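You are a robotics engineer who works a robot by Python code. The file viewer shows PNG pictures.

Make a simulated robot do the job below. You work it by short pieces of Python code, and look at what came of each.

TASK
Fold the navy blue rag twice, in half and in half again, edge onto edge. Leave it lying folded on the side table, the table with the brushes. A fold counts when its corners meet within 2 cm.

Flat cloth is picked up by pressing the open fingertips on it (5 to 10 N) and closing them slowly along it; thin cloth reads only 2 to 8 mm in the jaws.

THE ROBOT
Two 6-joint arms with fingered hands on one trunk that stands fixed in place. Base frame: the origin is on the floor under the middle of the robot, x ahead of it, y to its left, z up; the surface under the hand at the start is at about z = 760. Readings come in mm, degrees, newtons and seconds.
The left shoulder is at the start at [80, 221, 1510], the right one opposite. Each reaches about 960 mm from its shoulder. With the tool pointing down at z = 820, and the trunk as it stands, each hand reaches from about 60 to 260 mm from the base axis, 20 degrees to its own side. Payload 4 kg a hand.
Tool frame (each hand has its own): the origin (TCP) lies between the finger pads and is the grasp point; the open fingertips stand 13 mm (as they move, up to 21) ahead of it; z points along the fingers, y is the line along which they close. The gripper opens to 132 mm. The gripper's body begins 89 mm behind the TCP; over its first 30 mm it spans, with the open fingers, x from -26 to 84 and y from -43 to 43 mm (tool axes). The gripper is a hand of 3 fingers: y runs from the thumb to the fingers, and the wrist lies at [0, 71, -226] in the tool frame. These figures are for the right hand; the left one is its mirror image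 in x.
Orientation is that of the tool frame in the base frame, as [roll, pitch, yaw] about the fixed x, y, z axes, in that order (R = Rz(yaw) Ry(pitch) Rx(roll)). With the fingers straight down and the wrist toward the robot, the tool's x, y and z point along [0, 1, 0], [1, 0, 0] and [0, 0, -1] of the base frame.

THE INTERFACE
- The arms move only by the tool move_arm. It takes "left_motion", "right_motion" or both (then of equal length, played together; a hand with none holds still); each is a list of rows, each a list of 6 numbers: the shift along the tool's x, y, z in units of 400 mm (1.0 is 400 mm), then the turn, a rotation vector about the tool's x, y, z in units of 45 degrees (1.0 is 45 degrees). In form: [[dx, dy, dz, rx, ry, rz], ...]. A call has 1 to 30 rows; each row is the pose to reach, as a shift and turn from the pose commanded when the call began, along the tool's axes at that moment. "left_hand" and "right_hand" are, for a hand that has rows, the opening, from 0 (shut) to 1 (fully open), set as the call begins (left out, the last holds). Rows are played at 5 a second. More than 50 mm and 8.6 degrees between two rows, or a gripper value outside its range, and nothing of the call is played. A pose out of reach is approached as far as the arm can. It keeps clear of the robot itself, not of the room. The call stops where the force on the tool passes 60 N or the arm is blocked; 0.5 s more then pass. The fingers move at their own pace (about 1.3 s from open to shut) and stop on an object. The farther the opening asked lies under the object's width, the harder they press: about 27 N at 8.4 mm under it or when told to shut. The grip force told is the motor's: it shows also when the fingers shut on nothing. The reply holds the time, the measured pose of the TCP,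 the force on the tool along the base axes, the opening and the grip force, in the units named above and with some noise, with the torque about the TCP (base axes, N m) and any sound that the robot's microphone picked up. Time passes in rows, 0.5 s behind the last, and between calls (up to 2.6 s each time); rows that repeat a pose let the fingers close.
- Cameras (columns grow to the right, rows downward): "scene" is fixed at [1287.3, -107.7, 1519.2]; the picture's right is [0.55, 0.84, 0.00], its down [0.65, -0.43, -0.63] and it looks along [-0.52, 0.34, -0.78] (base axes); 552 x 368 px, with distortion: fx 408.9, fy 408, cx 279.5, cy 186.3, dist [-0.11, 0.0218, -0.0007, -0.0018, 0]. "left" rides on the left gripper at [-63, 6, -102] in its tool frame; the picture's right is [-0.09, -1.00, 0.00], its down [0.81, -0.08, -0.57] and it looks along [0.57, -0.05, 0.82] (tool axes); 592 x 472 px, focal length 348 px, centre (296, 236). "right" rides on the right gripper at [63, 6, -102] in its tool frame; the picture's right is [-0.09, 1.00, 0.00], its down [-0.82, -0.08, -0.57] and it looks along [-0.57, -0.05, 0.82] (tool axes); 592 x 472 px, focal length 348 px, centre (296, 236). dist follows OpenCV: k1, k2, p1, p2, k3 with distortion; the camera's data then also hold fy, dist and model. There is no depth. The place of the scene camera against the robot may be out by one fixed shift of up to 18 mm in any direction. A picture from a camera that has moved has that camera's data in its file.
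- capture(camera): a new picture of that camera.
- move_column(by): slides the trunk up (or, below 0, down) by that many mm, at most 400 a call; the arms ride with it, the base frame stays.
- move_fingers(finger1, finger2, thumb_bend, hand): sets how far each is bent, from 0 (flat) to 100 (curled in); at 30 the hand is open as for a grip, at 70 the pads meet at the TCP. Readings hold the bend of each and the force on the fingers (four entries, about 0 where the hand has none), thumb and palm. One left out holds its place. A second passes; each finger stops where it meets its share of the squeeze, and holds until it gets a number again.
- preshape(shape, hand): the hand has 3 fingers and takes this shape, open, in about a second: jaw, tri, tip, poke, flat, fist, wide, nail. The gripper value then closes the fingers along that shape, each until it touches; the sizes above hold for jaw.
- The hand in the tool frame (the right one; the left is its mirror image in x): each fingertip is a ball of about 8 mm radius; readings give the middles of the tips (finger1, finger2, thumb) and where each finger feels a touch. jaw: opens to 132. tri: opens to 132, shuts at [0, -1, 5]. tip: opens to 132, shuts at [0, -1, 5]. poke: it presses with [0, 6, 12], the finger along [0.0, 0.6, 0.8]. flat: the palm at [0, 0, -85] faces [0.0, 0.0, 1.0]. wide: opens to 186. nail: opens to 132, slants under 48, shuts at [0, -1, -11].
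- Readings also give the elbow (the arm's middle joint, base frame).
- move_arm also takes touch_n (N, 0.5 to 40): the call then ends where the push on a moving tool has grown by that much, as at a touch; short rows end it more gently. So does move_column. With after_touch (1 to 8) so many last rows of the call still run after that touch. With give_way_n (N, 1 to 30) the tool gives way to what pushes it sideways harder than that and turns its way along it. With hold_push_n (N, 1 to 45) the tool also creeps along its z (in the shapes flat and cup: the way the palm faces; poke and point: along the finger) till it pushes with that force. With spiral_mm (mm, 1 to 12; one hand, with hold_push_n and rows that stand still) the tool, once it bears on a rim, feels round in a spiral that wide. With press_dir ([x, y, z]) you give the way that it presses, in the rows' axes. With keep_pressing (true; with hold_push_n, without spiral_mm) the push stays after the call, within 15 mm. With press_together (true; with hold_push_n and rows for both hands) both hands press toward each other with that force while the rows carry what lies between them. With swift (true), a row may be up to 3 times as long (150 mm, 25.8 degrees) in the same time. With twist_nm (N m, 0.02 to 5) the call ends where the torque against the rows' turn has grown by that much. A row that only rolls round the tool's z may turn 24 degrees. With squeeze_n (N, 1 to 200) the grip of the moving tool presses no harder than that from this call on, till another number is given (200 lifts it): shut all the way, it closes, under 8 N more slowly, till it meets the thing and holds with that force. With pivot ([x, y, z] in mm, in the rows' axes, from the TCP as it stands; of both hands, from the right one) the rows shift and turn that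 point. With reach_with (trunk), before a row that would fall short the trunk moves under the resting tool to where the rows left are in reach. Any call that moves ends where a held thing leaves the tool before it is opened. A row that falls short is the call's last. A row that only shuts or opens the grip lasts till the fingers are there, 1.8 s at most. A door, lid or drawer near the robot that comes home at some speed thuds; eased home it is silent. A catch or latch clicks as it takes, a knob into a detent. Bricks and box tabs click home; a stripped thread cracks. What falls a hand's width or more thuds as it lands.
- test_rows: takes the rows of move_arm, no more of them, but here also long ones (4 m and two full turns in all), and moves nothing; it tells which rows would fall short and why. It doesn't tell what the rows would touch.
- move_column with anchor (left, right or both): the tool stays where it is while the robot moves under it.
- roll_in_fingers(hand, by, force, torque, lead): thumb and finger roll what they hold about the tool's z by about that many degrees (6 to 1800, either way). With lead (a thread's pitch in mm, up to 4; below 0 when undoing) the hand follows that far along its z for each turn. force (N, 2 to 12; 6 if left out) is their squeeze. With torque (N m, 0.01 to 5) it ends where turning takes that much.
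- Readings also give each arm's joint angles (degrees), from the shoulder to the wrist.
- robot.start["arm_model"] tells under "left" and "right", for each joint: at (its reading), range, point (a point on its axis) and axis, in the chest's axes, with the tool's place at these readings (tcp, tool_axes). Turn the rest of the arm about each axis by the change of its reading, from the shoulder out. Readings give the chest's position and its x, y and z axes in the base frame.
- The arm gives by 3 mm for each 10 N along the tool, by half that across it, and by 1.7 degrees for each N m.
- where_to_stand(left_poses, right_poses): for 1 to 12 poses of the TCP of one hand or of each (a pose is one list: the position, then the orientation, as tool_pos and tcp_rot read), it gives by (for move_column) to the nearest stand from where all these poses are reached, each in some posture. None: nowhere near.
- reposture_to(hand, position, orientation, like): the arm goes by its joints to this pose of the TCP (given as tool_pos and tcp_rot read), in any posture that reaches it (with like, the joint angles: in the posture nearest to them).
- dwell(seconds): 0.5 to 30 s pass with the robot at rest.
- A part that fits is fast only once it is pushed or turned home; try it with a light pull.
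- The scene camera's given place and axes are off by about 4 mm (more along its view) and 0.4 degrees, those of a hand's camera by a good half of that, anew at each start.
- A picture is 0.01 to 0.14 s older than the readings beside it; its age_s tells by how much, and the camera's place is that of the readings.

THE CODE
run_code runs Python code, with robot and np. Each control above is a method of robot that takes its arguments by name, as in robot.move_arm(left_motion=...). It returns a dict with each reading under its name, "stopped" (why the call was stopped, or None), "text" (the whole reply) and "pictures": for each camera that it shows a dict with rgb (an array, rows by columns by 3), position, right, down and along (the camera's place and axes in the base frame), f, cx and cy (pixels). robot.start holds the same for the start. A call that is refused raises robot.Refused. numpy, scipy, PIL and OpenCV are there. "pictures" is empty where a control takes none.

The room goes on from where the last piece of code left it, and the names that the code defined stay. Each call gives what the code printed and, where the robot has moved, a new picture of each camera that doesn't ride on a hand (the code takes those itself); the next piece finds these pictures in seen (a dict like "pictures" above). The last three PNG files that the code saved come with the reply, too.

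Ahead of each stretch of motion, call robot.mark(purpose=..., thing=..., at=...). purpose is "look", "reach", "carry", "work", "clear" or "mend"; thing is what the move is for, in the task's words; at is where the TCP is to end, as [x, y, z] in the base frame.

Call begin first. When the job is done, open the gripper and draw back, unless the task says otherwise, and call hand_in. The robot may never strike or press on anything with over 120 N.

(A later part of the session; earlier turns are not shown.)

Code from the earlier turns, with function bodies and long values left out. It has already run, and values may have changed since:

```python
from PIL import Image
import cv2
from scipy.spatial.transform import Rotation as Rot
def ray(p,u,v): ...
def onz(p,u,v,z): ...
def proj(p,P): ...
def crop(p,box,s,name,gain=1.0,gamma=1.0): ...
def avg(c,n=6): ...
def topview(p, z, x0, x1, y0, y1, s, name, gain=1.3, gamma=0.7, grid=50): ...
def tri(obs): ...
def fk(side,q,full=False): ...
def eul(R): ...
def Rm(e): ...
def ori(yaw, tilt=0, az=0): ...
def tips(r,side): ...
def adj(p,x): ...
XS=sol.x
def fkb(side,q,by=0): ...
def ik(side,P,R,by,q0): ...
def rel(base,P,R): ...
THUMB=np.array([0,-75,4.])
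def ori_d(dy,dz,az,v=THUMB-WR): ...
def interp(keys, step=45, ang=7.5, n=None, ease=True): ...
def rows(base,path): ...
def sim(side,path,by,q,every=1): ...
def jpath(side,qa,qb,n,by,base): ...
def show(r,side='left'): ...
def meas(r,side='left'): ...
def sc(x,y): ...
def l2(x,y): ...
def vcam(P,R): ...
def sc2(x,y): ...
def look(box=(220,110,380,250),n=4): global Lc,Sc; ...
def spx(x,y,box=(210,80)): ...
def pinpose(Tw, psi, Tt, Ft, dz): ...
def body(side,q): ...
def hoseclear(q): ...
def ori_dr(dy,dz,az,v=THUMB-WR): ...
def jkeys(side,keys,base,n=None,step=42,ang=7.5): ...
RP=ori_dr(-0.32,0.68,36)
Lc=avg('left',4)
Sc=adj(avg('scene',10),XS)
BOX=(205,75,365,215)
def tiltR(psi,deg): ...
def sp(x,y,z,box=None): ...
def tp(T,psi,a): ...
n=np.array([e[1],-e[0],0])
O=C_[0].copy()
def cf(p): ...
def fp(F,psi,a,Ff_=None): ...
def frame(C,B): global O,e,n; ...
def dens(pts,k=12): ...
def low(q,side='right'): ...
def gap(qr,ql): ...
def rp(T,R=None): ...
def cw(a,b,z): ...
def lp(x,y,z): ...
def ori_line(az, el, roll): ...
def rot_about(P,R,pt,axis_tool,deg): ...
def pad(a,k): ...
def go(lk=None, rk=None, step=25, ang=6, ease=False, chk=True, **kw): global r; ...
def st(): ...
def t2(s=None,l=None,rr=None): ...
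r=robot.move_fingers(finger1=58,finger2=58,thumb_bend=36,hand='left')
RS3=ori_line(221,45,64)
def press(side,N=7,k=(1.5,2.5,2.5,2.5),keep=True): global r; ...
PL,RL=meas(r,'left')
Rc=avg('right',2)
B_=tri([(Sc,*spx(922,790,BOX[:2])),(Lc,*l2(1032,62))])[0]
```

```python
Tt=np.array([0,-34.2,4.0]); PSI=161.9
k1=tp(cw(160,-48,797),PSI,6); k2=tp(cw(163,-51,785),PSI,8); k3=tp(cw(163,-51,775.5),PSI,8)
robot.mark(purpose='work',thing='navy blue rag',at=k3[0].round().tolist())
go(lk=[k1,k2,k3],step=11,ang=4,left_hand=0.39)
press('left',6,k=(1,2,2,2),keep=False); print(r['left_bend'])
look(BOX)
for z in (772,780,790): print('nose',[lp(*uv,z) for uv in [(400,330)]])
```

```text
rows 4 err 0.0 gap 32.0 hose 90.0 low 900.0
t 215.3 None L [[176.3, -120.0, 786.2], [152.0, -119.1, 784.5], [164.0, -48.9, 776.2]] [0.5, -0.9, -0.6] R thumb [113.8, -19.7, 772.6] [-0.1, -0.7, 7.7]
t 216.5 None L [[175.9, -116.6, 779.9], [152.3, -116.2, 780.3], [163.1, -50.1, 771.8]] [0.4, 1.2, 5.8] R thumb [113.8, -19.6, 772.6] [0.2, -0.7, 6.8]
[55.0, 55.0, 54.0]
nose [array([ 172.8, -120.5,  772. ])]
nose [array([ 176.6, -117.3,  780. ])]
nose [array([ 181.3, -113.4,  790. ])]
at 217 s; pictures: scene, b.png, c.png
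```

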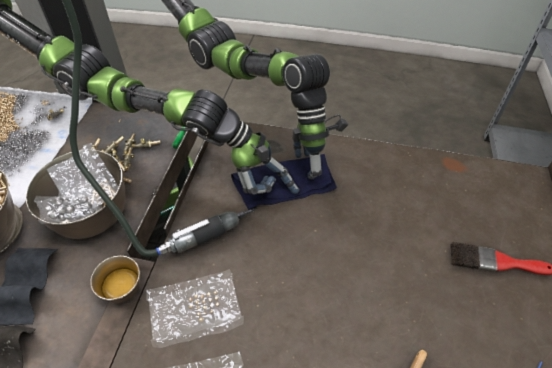

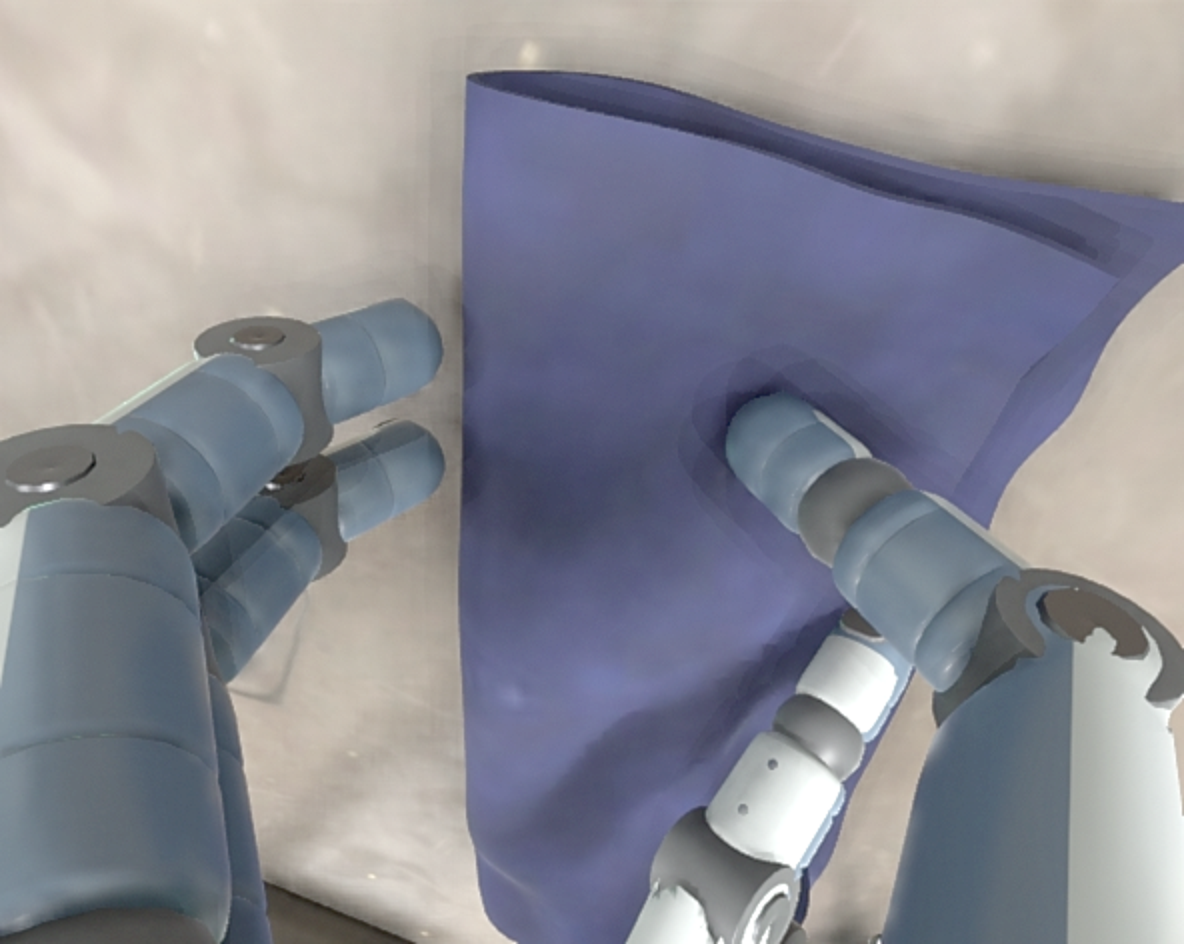

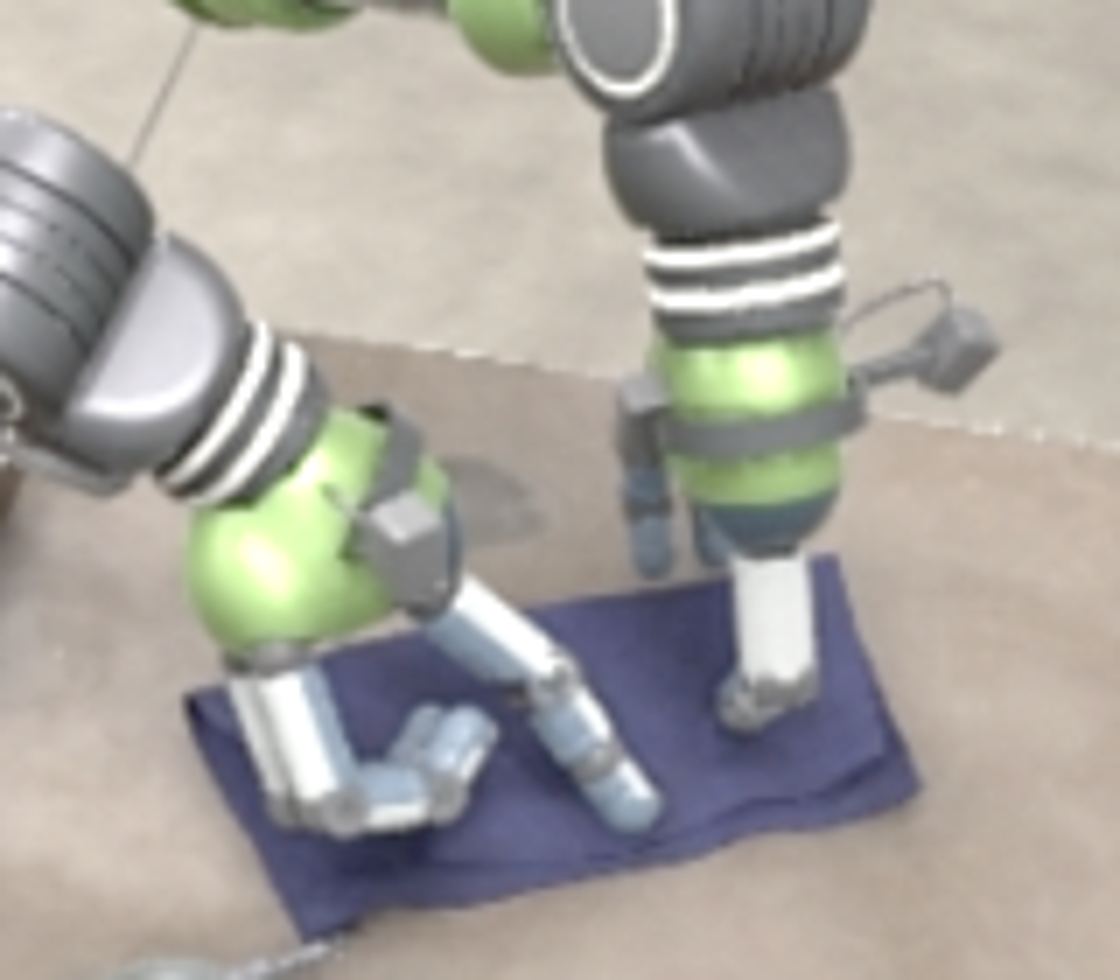

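```python
for z in (772,778,784): print('L',z,[lp(*uv,z)[:2].tolist() for uv in [(467,80),(463,330),(461,460),(459,650)]],'S',[cf(sp(*uv,z))[:2].tolist() for uv in [(835,556),(700,585),(620,598),(540,607)]])
```

```text
L 772 [[212.9, -108.1], [174.5, -109.1], [147.0, -109.8], [91.3, -111.0]] S [[219.9, -110.5], [168.6, -109.3], [139.4, -110.6], [110.9, -113.7]]
L 778 [[213.6, -106.4], [177.3, -107.3], [151.3, -108.0], [98.5, -109.1]] S [[217.5, -105.2], [166.7, -104.0], [137.7, -105.3], [109.4, -108.4]]
L 784 [[214.2, -104.7], [180.0, -105.6], [155.5, -106.2], [105.8, -107.3]] S [[215.1, -99.9], [164.7, -98.7], [135.9, -100.0], [107.9, -103.0]]
at 217 s; pictures: none, as the robot has not moved
```

```python
print('bot edge',[lp(*uv,764)[:2].tolist() for uv in [(1150,285),(1115,325),(1092,375),(1070,415),(1020,470),(992,520)]])
for z in (770,778): print('top edge',[lp(*uv,z)[:2].tolist() for uv in [(1120,280),(1060,340),(1020,378),(995,440),(960,490)]])
Lc=avg('left',6); crop(Lc,(220,20,592,300),3,'b.png',1.9,0.62)
a=cv2.GaussianBlur(Lc['rgb'].astype(float).mean(2),(0,0),1.5); d=a-cv2.GaussianBlur(a,(0,0),25)
Image.fromarray(np.clip(128+d*14,0,255).astype(np.uint8)).resize((1184,944),Image.BICUBIC).save('a.png')
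Sc=adj(avg('scene',10),XS); crop(Sc,(225,145,345,215),10,'c.png',2.0,0.7)
```

```text
bot edge [[195.3, 0.3], [188.3, -1.6], [179.2, -0.9], [171.3, -0.8], [158.7, -4.1], [146.6, -4.3]]
top edge [[196.9, -8.1], [186.6, -12.1], [179.3, -15.2], [167.3, -14.3], [156.1, -16.0]]
top edge [[199.0, -13.0], [189.3, -16.7], [182.6, -19.6], [171.4, -18.7], [161.0, -20.3]]
at 217 s; pictures: b.png, a.png, c.png
```

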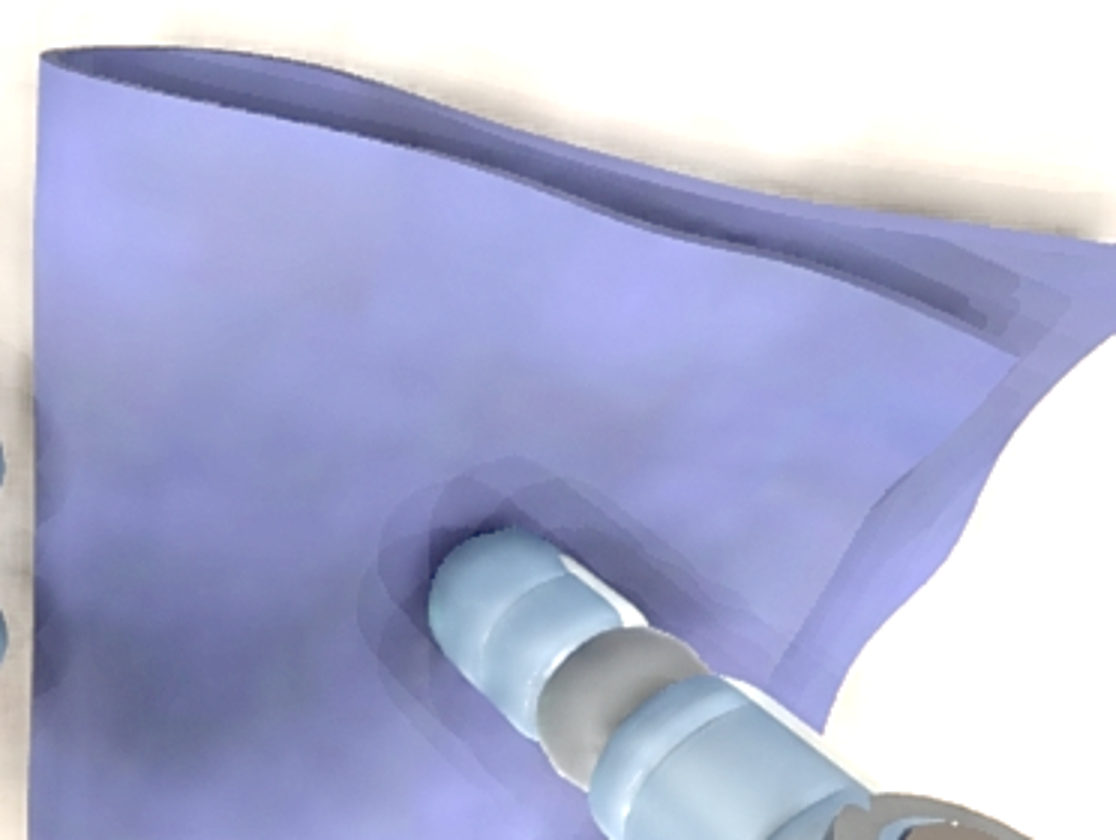

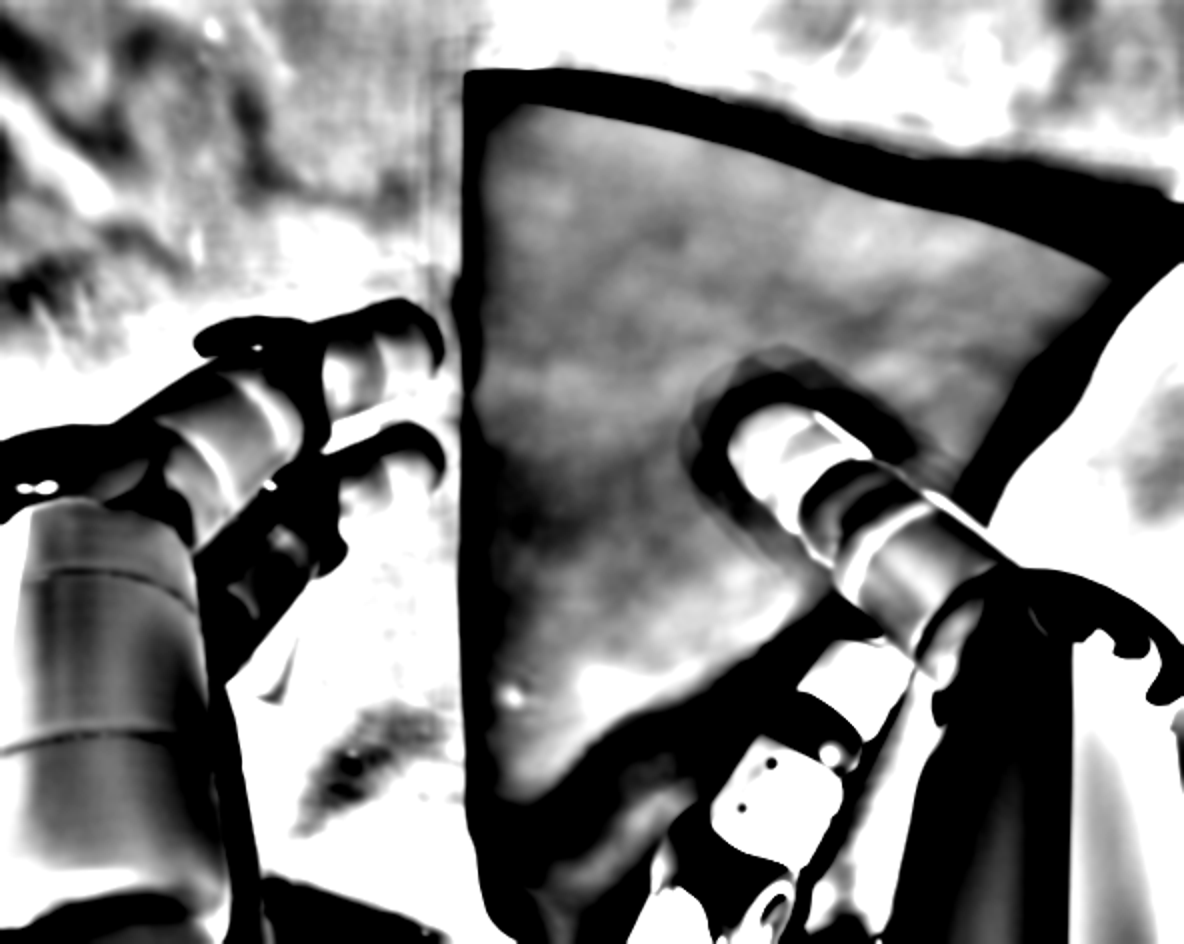

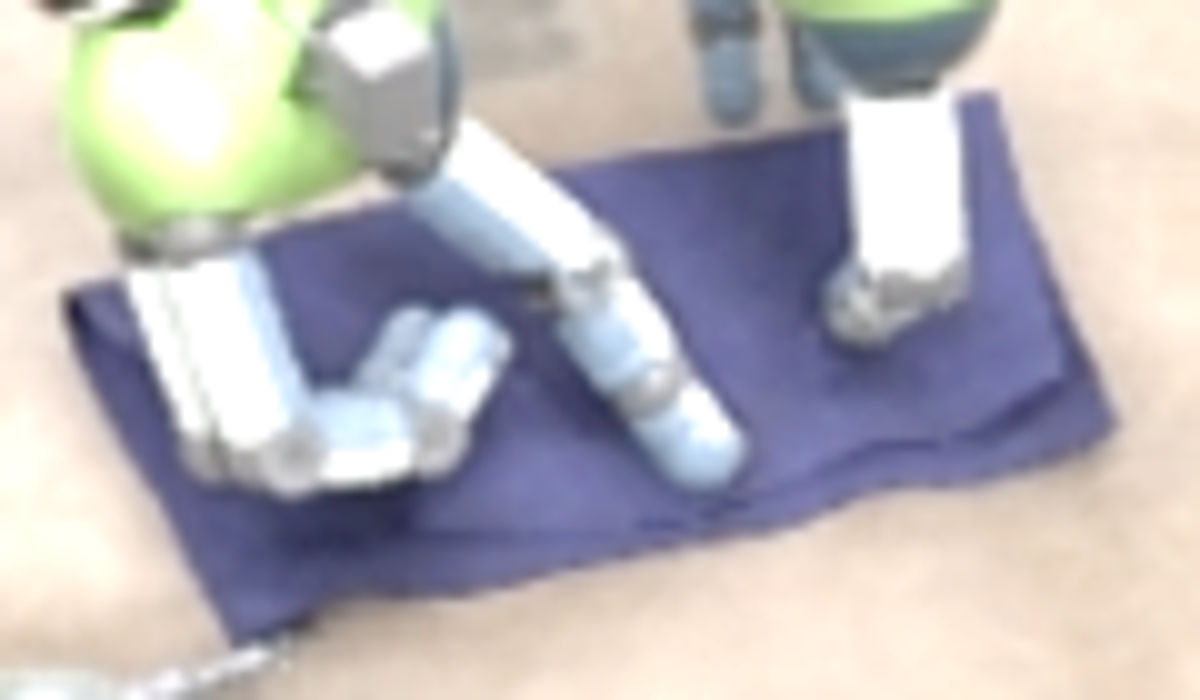

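```python
def hand_at(T,psi,op,dz):
    # pose with the thumb at T, opening op mm, fingers dz higher
    h=op/2+8.5; R=tiltR(psi,np.degrees(np.arcsin((dz+1.0)/(2*h)))); return (np.array(T,float)-R@np.array([0,-h,4.0]),R)
T0=tips(r,'left')[2].copy(); print(cf(T0),r['left_fingertips'])
robot.mark(purpose='work',thing='navy blue rag',at=hand_at(T0,PSI,46,9)[0].round().tolist())
PL,RL=meas(r,'left')
r=robot.move_arm(left_motion=rows((PL,RL),[hand_at(T0,PSI,58,5),hand_at(T0,PSI,58,-0.8),hand_at(T0,PSI,58,-0.8)]),left_hand=58/132); st(); print(r['left_fingertips'])
PL,RL=meas(r,'left')
r=robot.move_arm(left_motion=rows((PL,RL),[hand_at(T0,PSI,45,1),hand_at(T0,PSI,45,5),hand_at(T0,PSI,45,9)]),left_hand=45/132); st(); print(r['left_fingertips'])
look(BOX)
```

```text
[163.1 -50.1 771.8] [[-12.2, 32.8, 5.4], [11.4, 32.5, 4.7], [0.9, -34.2, 4.7]]
t 217.7 None L [[174.6, -126.5, 772.3], [150.7, -126.4, 773.0], [162.5, -49.4, 773.3]] [-0.3, 1.3, 6.5] R thumb [113.7, -19.5, 772.7] [0.2, -0.3, 6.7]
[[-11.6, 36.7, 5.3], [12.3, 36.5, 4.6], [0.4, -40.4, 4.3]]
t 219.0 None L [[176.5, -103.3, 778.1], [153.8, -104.0, 778.3], [165.3, -54.0, 771.9]] [1.5, -1.6, 6.0] R thumb [113.5, -19.9, 772.7] [0.4, -0.1, 7.2]
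[[-11.2, 24.8, 4.5], [11.5, 25.4, 4.5], [-0.2, -24.9, 2.6]]
at 219 s; pictures: scene, b.png, c.png
```

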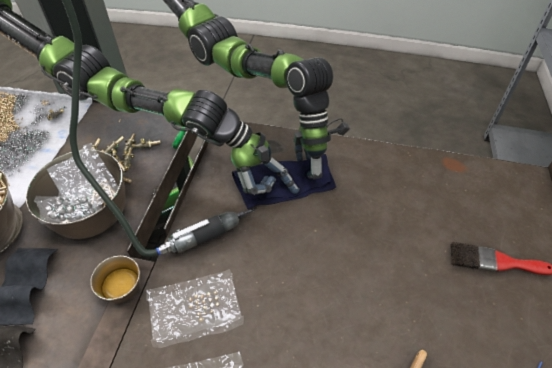

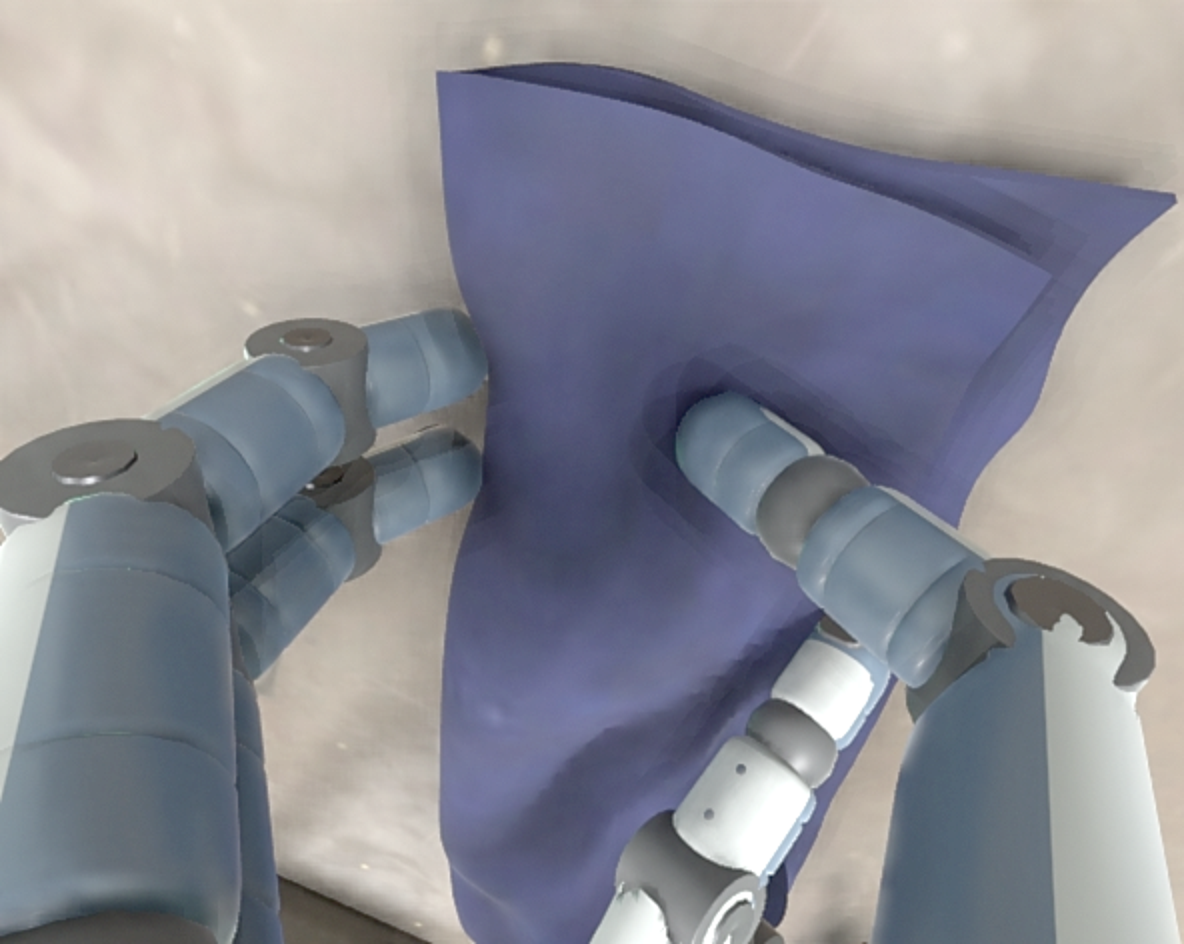

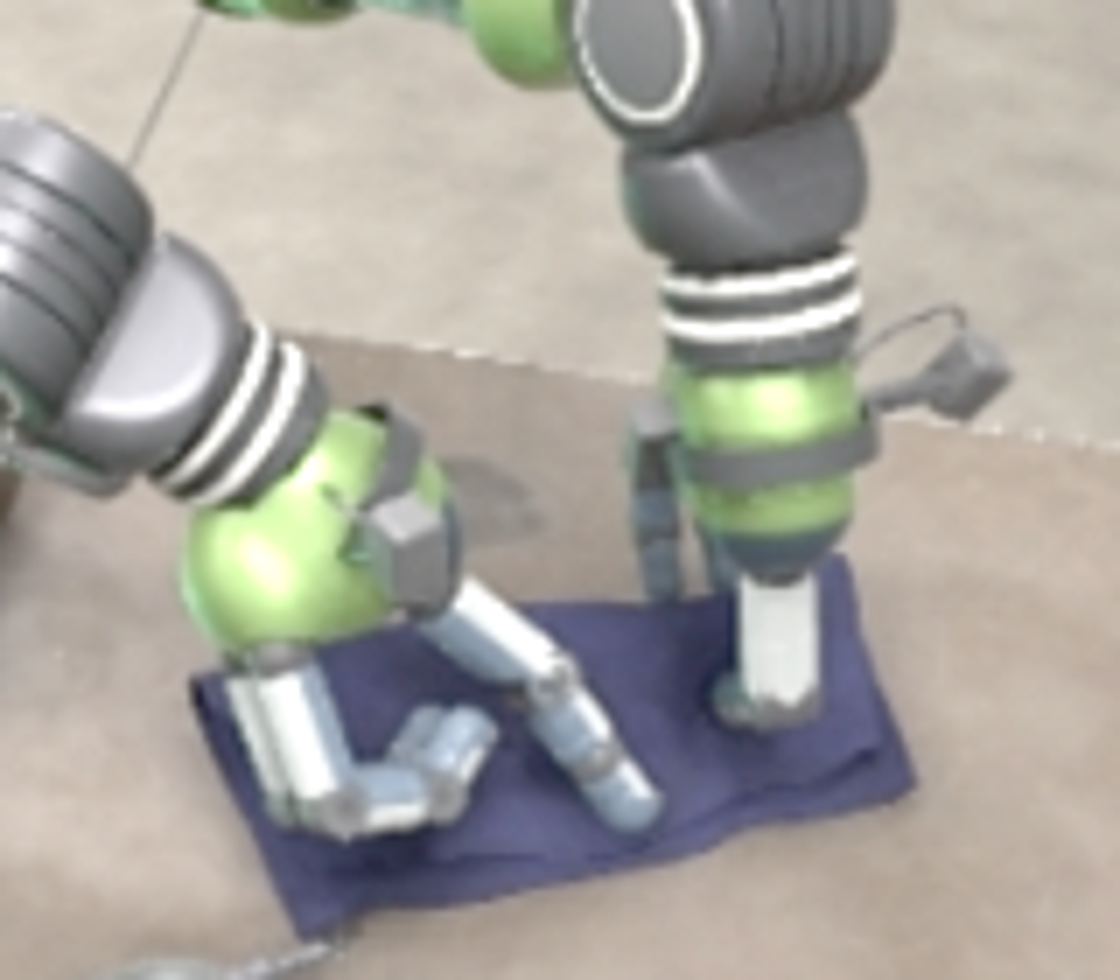

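```python
for z in (776,782,788): print('L',z,[lp(*uv,z)[:2].tolist() for uv in [(437,75),(455,260),(489,390),(483,480),(447,620)]],'S',[cf(sp(*uv,z))[:2].tolist() for uv in [(845,553),(700,596),(630,603),(540,602)]])
print(r['left_grip_width'],r['left_bend'])
crop(Lc,(180,100,420,340),5,'b.png',1.9,0.62)
```

```text
L 776 [[214.0, -105.5], [188.1, -103.6], [165.4, -97.9], [145.1, -99.1], [103.0, -107.8]] S [[222.2, -107.5], [165.7, -100.7], [141.0, -103.8], [110.5, -112.4]]
L 782 [[214.7, -103.4], [190.3, -101.6], [168.8, -96.2], [149.7, -97.3], [110.0, -105.5]] S [[219.9, -102.2], [163.8, -95.5], [139.2, -98.6], [109.0, -107.1]]
L 788 [[215.4, -101.2], [192.5, -99.5], [172.3, -94.4], [154.3, -95.5], [117.0, -103.2]] S [[217.4, -96.9], [161.8, -90.3], [137.4, -93.3], [107.4, -101.8]]
39.5 [60.0, 60.0, 58.0]
at 219 s; pictures: b.png
```

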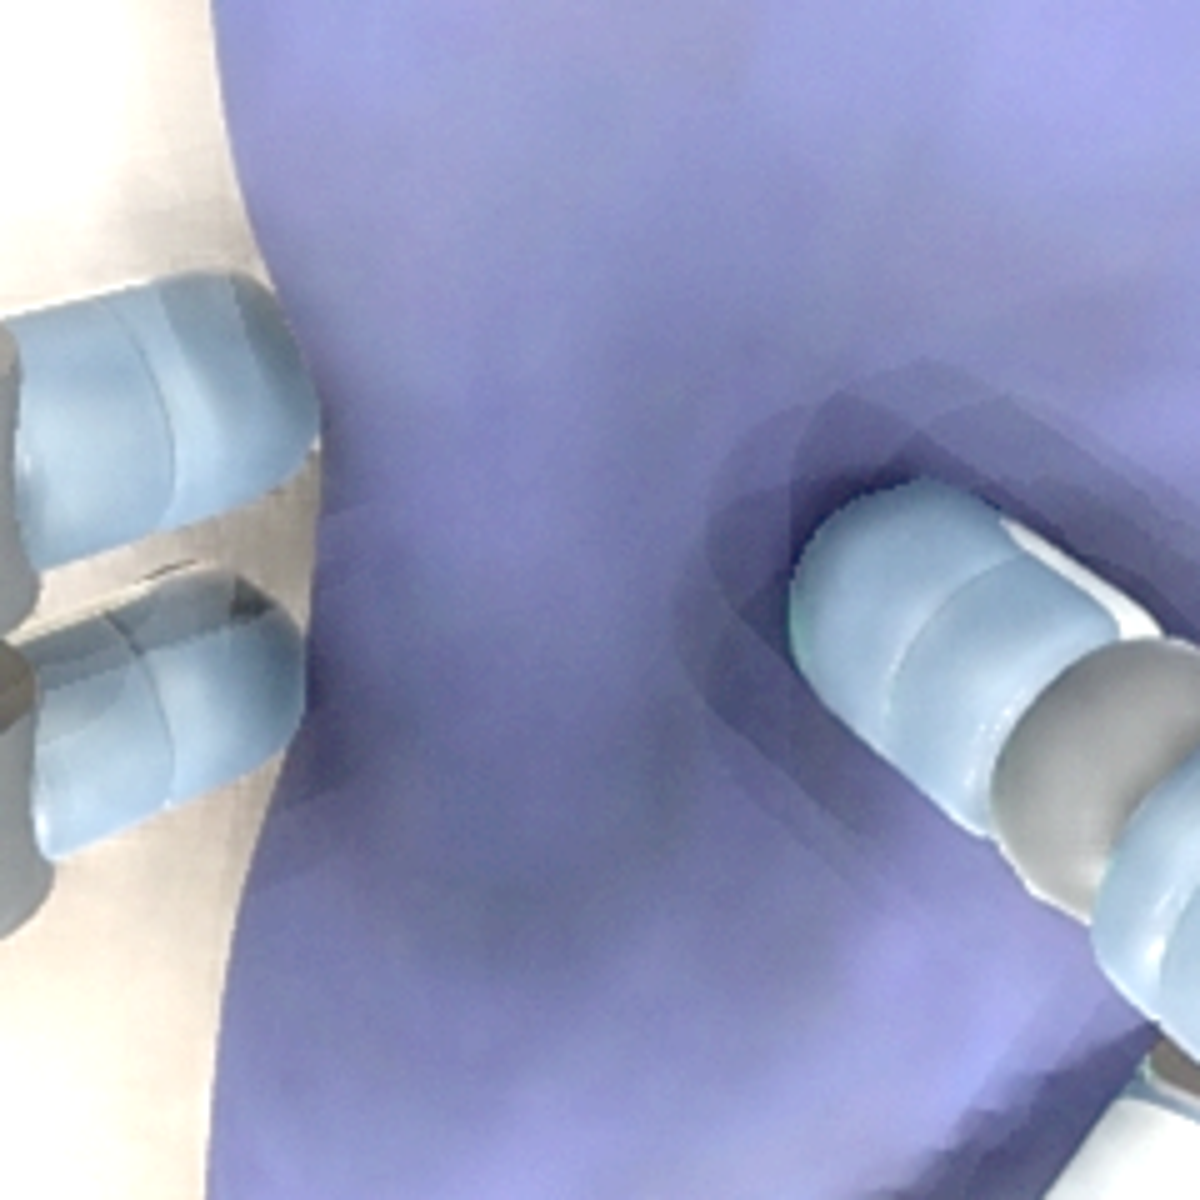

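```python
PL,RL=meas(r,'left'); PR,RR=meas(r,'right')
def rigid(P,R,dth,C2):
    Rz=Rot.from_euler('z',dth,degrees=True).as_matrix(); c=np.array([O[0],O[1],0]); c2=np.array([C2[0],C2[1],0]); return (c2+Rz@(P-c),Rz@R)
dth=7.5; C2=(767,150)
kl=rigid(PL,RL,dth,C2)
Tr=PR+RR@THUMB; Tr2=rigid(Tr,np.eye(3),dth,C2)[0]
print(kl[0].round(),Tr2.round())
kr=(Tr2-RR@THUMB,RR)
robot.mark(purpose='mend',thing='navy blue rag',at=kl[0].round().tolist())
ok=go(lk=[kl],rk=[kr],step=14,ang=3,ease=True)
if ok:
    O=np.array([C2[0],C2[1],763.]); a_=np.radians(71.9+dth); e=np.array([np.cos(a_),np.sin(a_),0]); n=np.array([e[1],-e[0],0]); st()
    BOX=(195,70,355,210); look(BOX)
```

```text
[720. 327. 778.] [769. 264. 773.]
rows 7 err 0.0 gap 35.0 hose 91.0 low 838.0
t 220.9 None L [[154.1, -166.3, 781.0], [130.1, -163.8, 780.8], [148.3, -114.8, 774.6]] [2.0, 0.2, 7.9] R thumb [104.6, -75.9, 771.4] [1.5, 0.2, 8.1]
t 220.9 None L [[175.2, -103.8, 781.0], [151.1, -104.5, 780.8], [162.7, -53.6, 774.6]] [2.0, 0.2, 7.9] R thumb [114.4, -20.6, 771.4] [1.5, 0.2, 8.1]
at 221 s; pictures: scene, b.png, c.png
```

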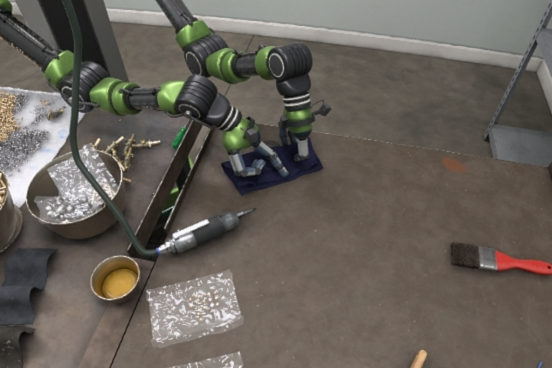

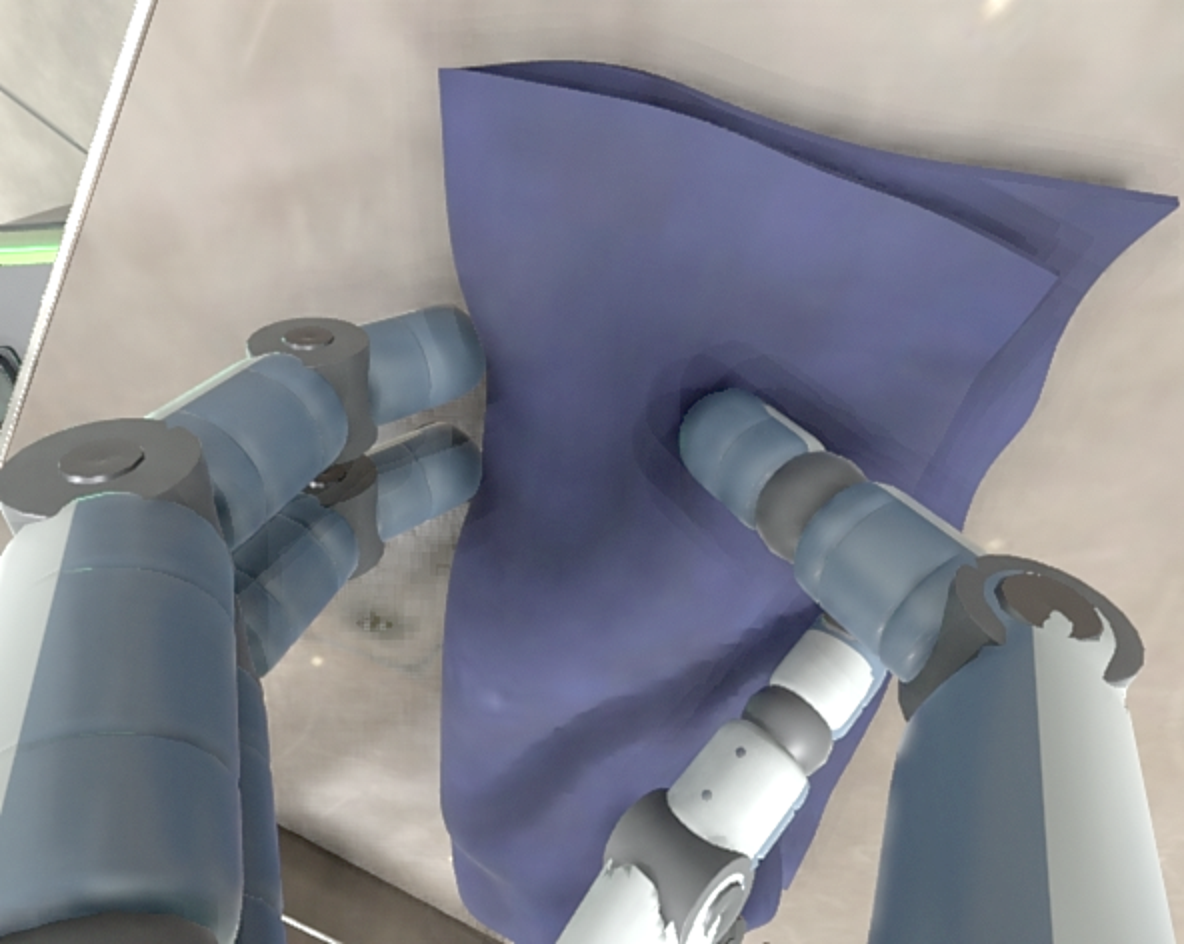

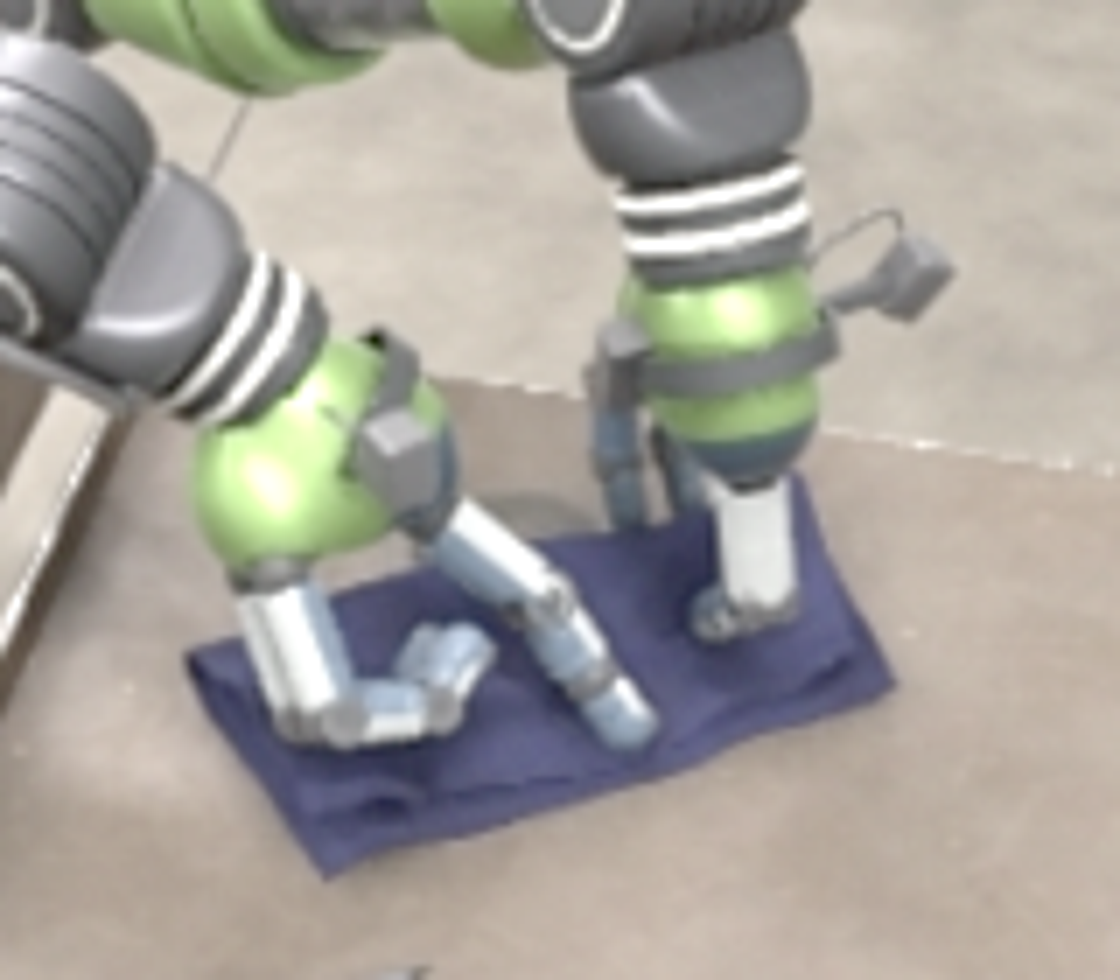

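```python
PL,RL=meas(r,'left'); PR,RR=meas(r,'right'); Tr=PR+RR@THUMB
PARK=rp(np.array([738,168,902.]),RP)
PSI=169.4
robot.mark(purpose='clear',thing='navy blue rag',at=PARK[0].round().tolist())
go(lk=[(PL+[0,0,10]-3*n,RL),(PL+[0,0,38]-4*n,RL),(PL+[0,0,45]-10*e,RL)],rk=[rp(Tr+[0,0,24],RR),rp(cw(80,-25,840),ori_line(220,45,55)),PARK],step=40,ang=7)
look(BOX)
```

```text
rows 6 err 0.0 gap 33.0 hose 44.0 low 834.0
stopped in row 3 (right hand): the held thing left the tool; the commanded pose is now the measured one
t 223.5 None L [[167.4, -107.7, 827.4], [141.5, -107.9, 827.7], [154.2, -46.7, 819.4]] [-0.5, 0.9, 0.4] R thumb [13.3, -33.6, 899.6] [-0.3, 0.3, -0.2]
at 224 s; pictures: scene, b.png, c.png
```

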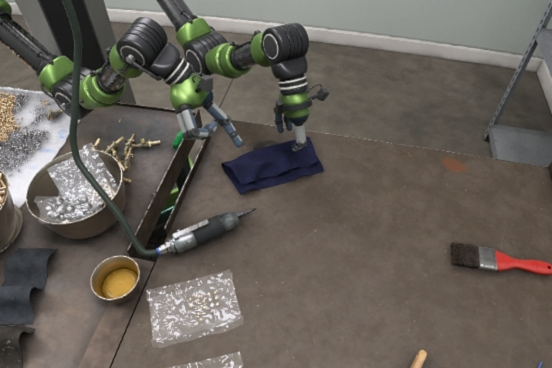

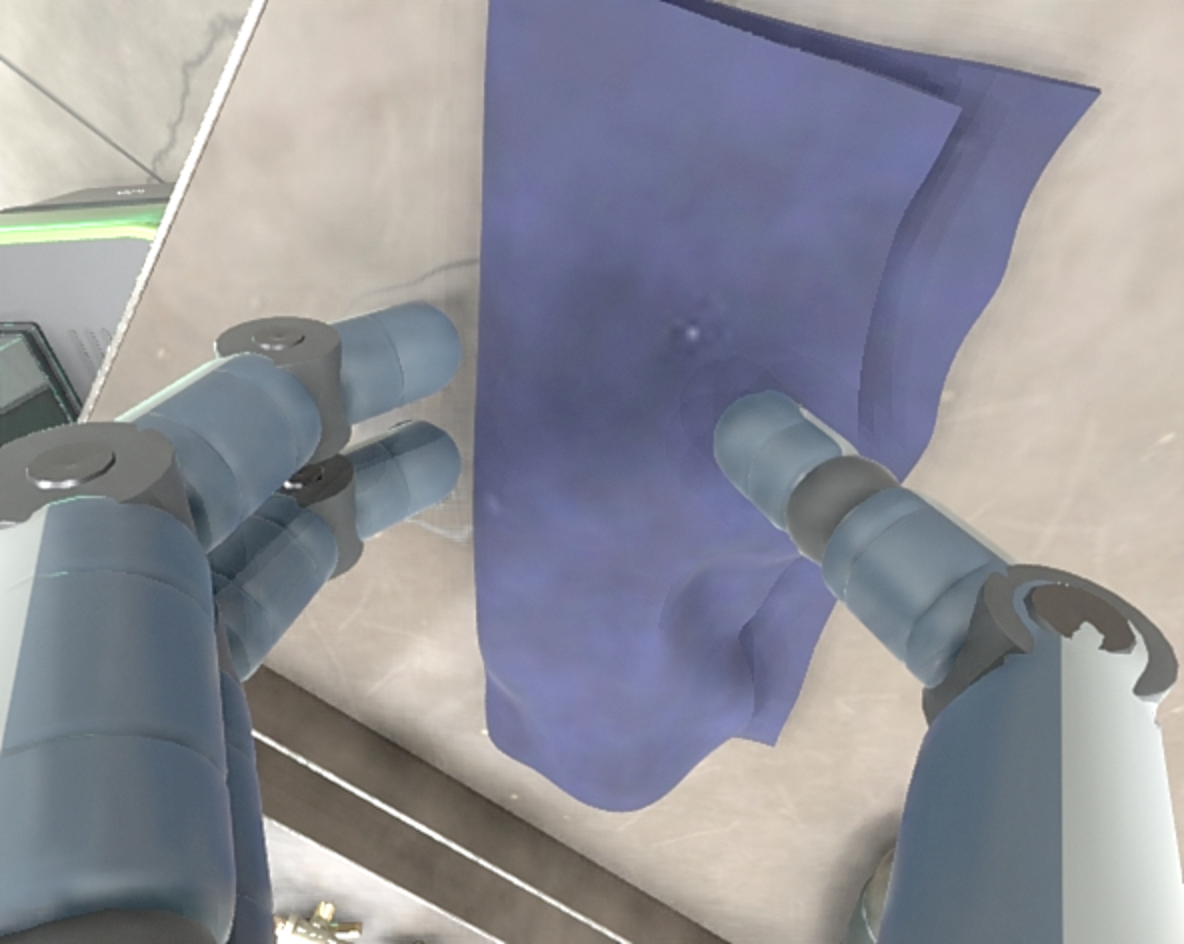

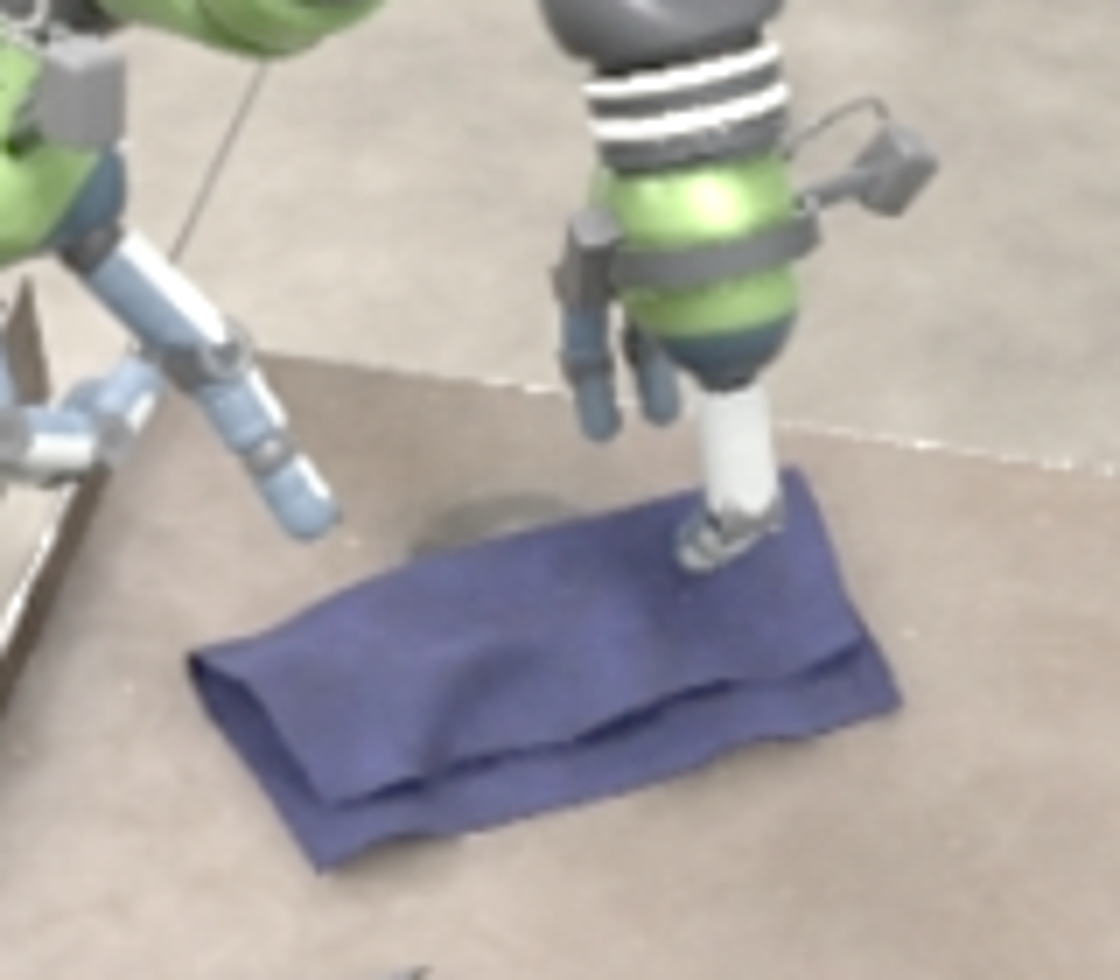

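```python
Rc=avg('right',2); crop(Rc,(0,0,592,472),2,'a.png',1.25,0.62)
B_=tri([(Sc,*spx(903,705,BOX[:2])),(Lc,*l2(1101,90))])[0]
frame(sp(320,872,763),B_); st()
print('A',t2((865,635),(962,107)),'NL',cf(sp(797,466,775)),'NR',cf(sp(187,655,772)))
Sed=dens([(865,635),(830,652),(790,670),(730,680),(690,690),(640,705),(580,733),(500,753),(420,772),(370,792),(330,803)],20)
for uv in [(930,170),(900,225),(878,290),(863,360),(858,420),(808,565),(770,598),(740,638),(752,690)]:
    res=[tri([(Lc,*l2(*uv)),(Sc,*spx(*u,BOX[:2]))]) for u in Sed]; er=np.array([sum(x[1]) for x in res]); i=er.argmin(); print('top',uv,Sed[i].round(),cf(res[i][0]),er[i])
print('bot edge',[lp(*uv,764)[:2].tolist() for uv in [(1040,180),(1005,275),(965,340),(940,400),(930,450),(905,485),(833,610),(775,745)]])
for z in (770,776,782): print('L',z,[lp(*uv,z)[:2].tolist() for uv in [(487,30),(481,250),(475,450),(476,600)]],'S',[cf(sp(*uv,z))[:2].tolist() for uv in [(690,490),(600,515),(500,540),(400,567)]])
```

```text
axis 76.5 C [761.3 149.9 763. ] B [810.6 354.8 767.6] [210.7  -0.  767.6]
t 223.5 None L [[163.1, -110.6, 827.4], [137.2, -109.5, 827.7], [153.1, -49.0, 819.4]] [-0.5, 0.9, 0.4] R thumb [13.0, -28.7, 899.6] [-0.3, 0.3, -0.2]
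A ([205.6, -26.2, 778.8], 1.7) NL [ 218.6 -116.   775. ] NR [ -18.3 -101.8  772. ]
top (930, 170) [823. 655.] [192.1 -26.4 772.9] 0.2
top (900, 225) [790. 670.] [180.1 -26.9 769.1] 0.2
top (878, 290) [755. 676.] [166.5 -26.7 771. ] 0.0
top (863, 360) [717. 683.] [151.3 -25.1 774.9] 0.0
top (858, 420) [685. 691.] [138.1 -22.  778.6] 0.0
top (808, 565) [555. 741.] [ 89.6 -18.1 775.6] 0.0
top (770, 598) [497. 754.] [ 70.3 -23.  771. ] 0.2
top (740, 638) [434. 767.] [ 48.7 -26.2 768.6] 0.0
top (752, 690) [401. 779.] [ 34.6 -18.7 776.4] 0.0
bot edge [[192.9, -1.7], [173.0, 0.6], [156.8, -1.0], [140.6, -0.0], [126.4, 3.5], [114.4, 1.7], [64.7, -1.0], [-6.7, 1.8]]
L 770 [[202.0, -118.4], [157.8, -117.4], [100.8, -116.2], [41.2, -113.0]] S [[178.5, -121.9], [142.6, -120.7], [103.9, -120.6], [65.4, -119.7]]
L 776 [[202.4, -116.7], [159.9, -115.7], [105.0, -114.6], [47.7, -111.5]] S [[176.2, -116.2], [140.5, -115.0], [102.1, -115.0], [64.0, -114.1]]
L 782 [[202.9, -115.0], [162.0, -114.1], [109.3, -112.9], [54.2, -110.1]] S [[173.8, -110.6], [138.5, -109.3], [100.3, -109.4], [62.6, -108.4]]
at 224 s; pictures: a.png
```

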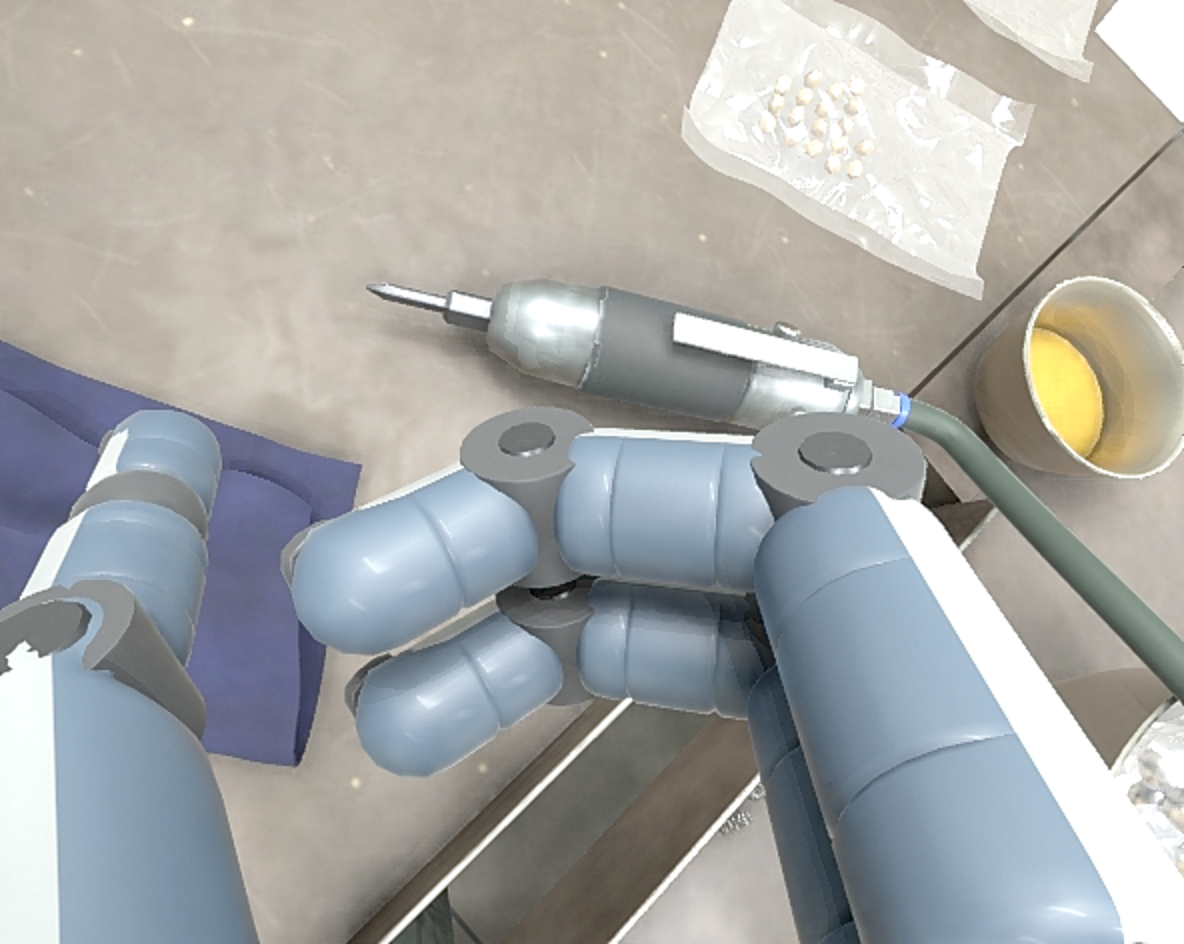

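```python
PL,RL=meas(r,'left')
def toolpt(x,y,xt=0):
    d=ray(Lc,*l2(x,y)); d=np.array(d[1] if isinstance(d,tuple) else d); o=RL.T@(np.array(Lc['position'])-PL); d=RL.T@d; return (o+d*(xt-o[0])/d[0]).round(1)
for nm,pts in [('y-11',[(648,432),(733,497),(950,615)]),('y-25',[(722,438),(812,512),(1045,645)]),('y-31',[(760,438),(842,512),(1075,650)]),('y-48',[(848,445),(918,517),(1135,665)]),('y-65',[(947,455),(995,525),(1185,670)])]:
    print(nm,[toolpt(*p).tolist() for p in pts])
print(r['left_fingertips'])
```

```text
y-11 [[0.0, -9.1, 0.0], [0.0, -21.2, -17.0], [0.0, -45.9, -39.1]]
y-25 [[0.0, -22.0, 0.0], [0.0, -32.9, -19.3], [0.0, -56.4, -43.2]]
y-31 [[0.0, -28.9, 1.0], [0.0, -37.7, -18.7], [0.0, -60.0, -43.7]]
y-48 [[0.0, -44.7, 1.1], [-0.0, -49.7, -18.5], [0.0, -66.6, -45.5]]
y-65 [[0.0, -62.4, 0.4], [0.0, -61.6, -19.1], [-0.0, -72.8, -45.8]]
[[-13.2, 29.6, 5.2], [12.7, 29.8, 4.9], [-0.1, -31.9, 3.8]]
at 224 s; pictures: none, as the robot has not moved
```

```python
print('speck1',[lp(692,332,z) for z in (772,777,782)])
Tt=np.array([0,-31.5,3.8]); PSI=166.5
k1=tp(cw(130,-12,805),PSI,13); k2=tp(cw(119,-2,786),PSI,17); k3=tp(cw(118,-7,773.5),PSI,17)
robot.mark(purpose='reach',thing='navy blue rag',at=k3[0].round().tolist())
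go(lk=[k1,k2,k3],step=20,ang=5,ease=False)
look(BOX); Rc=avg('right',2); crop(Rc,(0,0,592,472),2,'a.png',1.25,0.62)
```

```text
speck1 [array([148.8, -64.6, 772. ]), array([150.8, -64.9, 777. ]), array([152.9, -65.1, 782. ])]
rows 5 err 0.0 gap 55.0 hose 44.0 low 832.0
t 225.4 None L [[130.6, -64.8, 788.2], [104.7, -64.9, 788.6], [117.5, -5.5, 771.9]] [0.8, 0.0, -0.2] R thumb [13.2, -28.4, 899.4] [0.4, -0.3, -0.5]
at 225 s; pictures: scene, b.png, c.png, a.png
```

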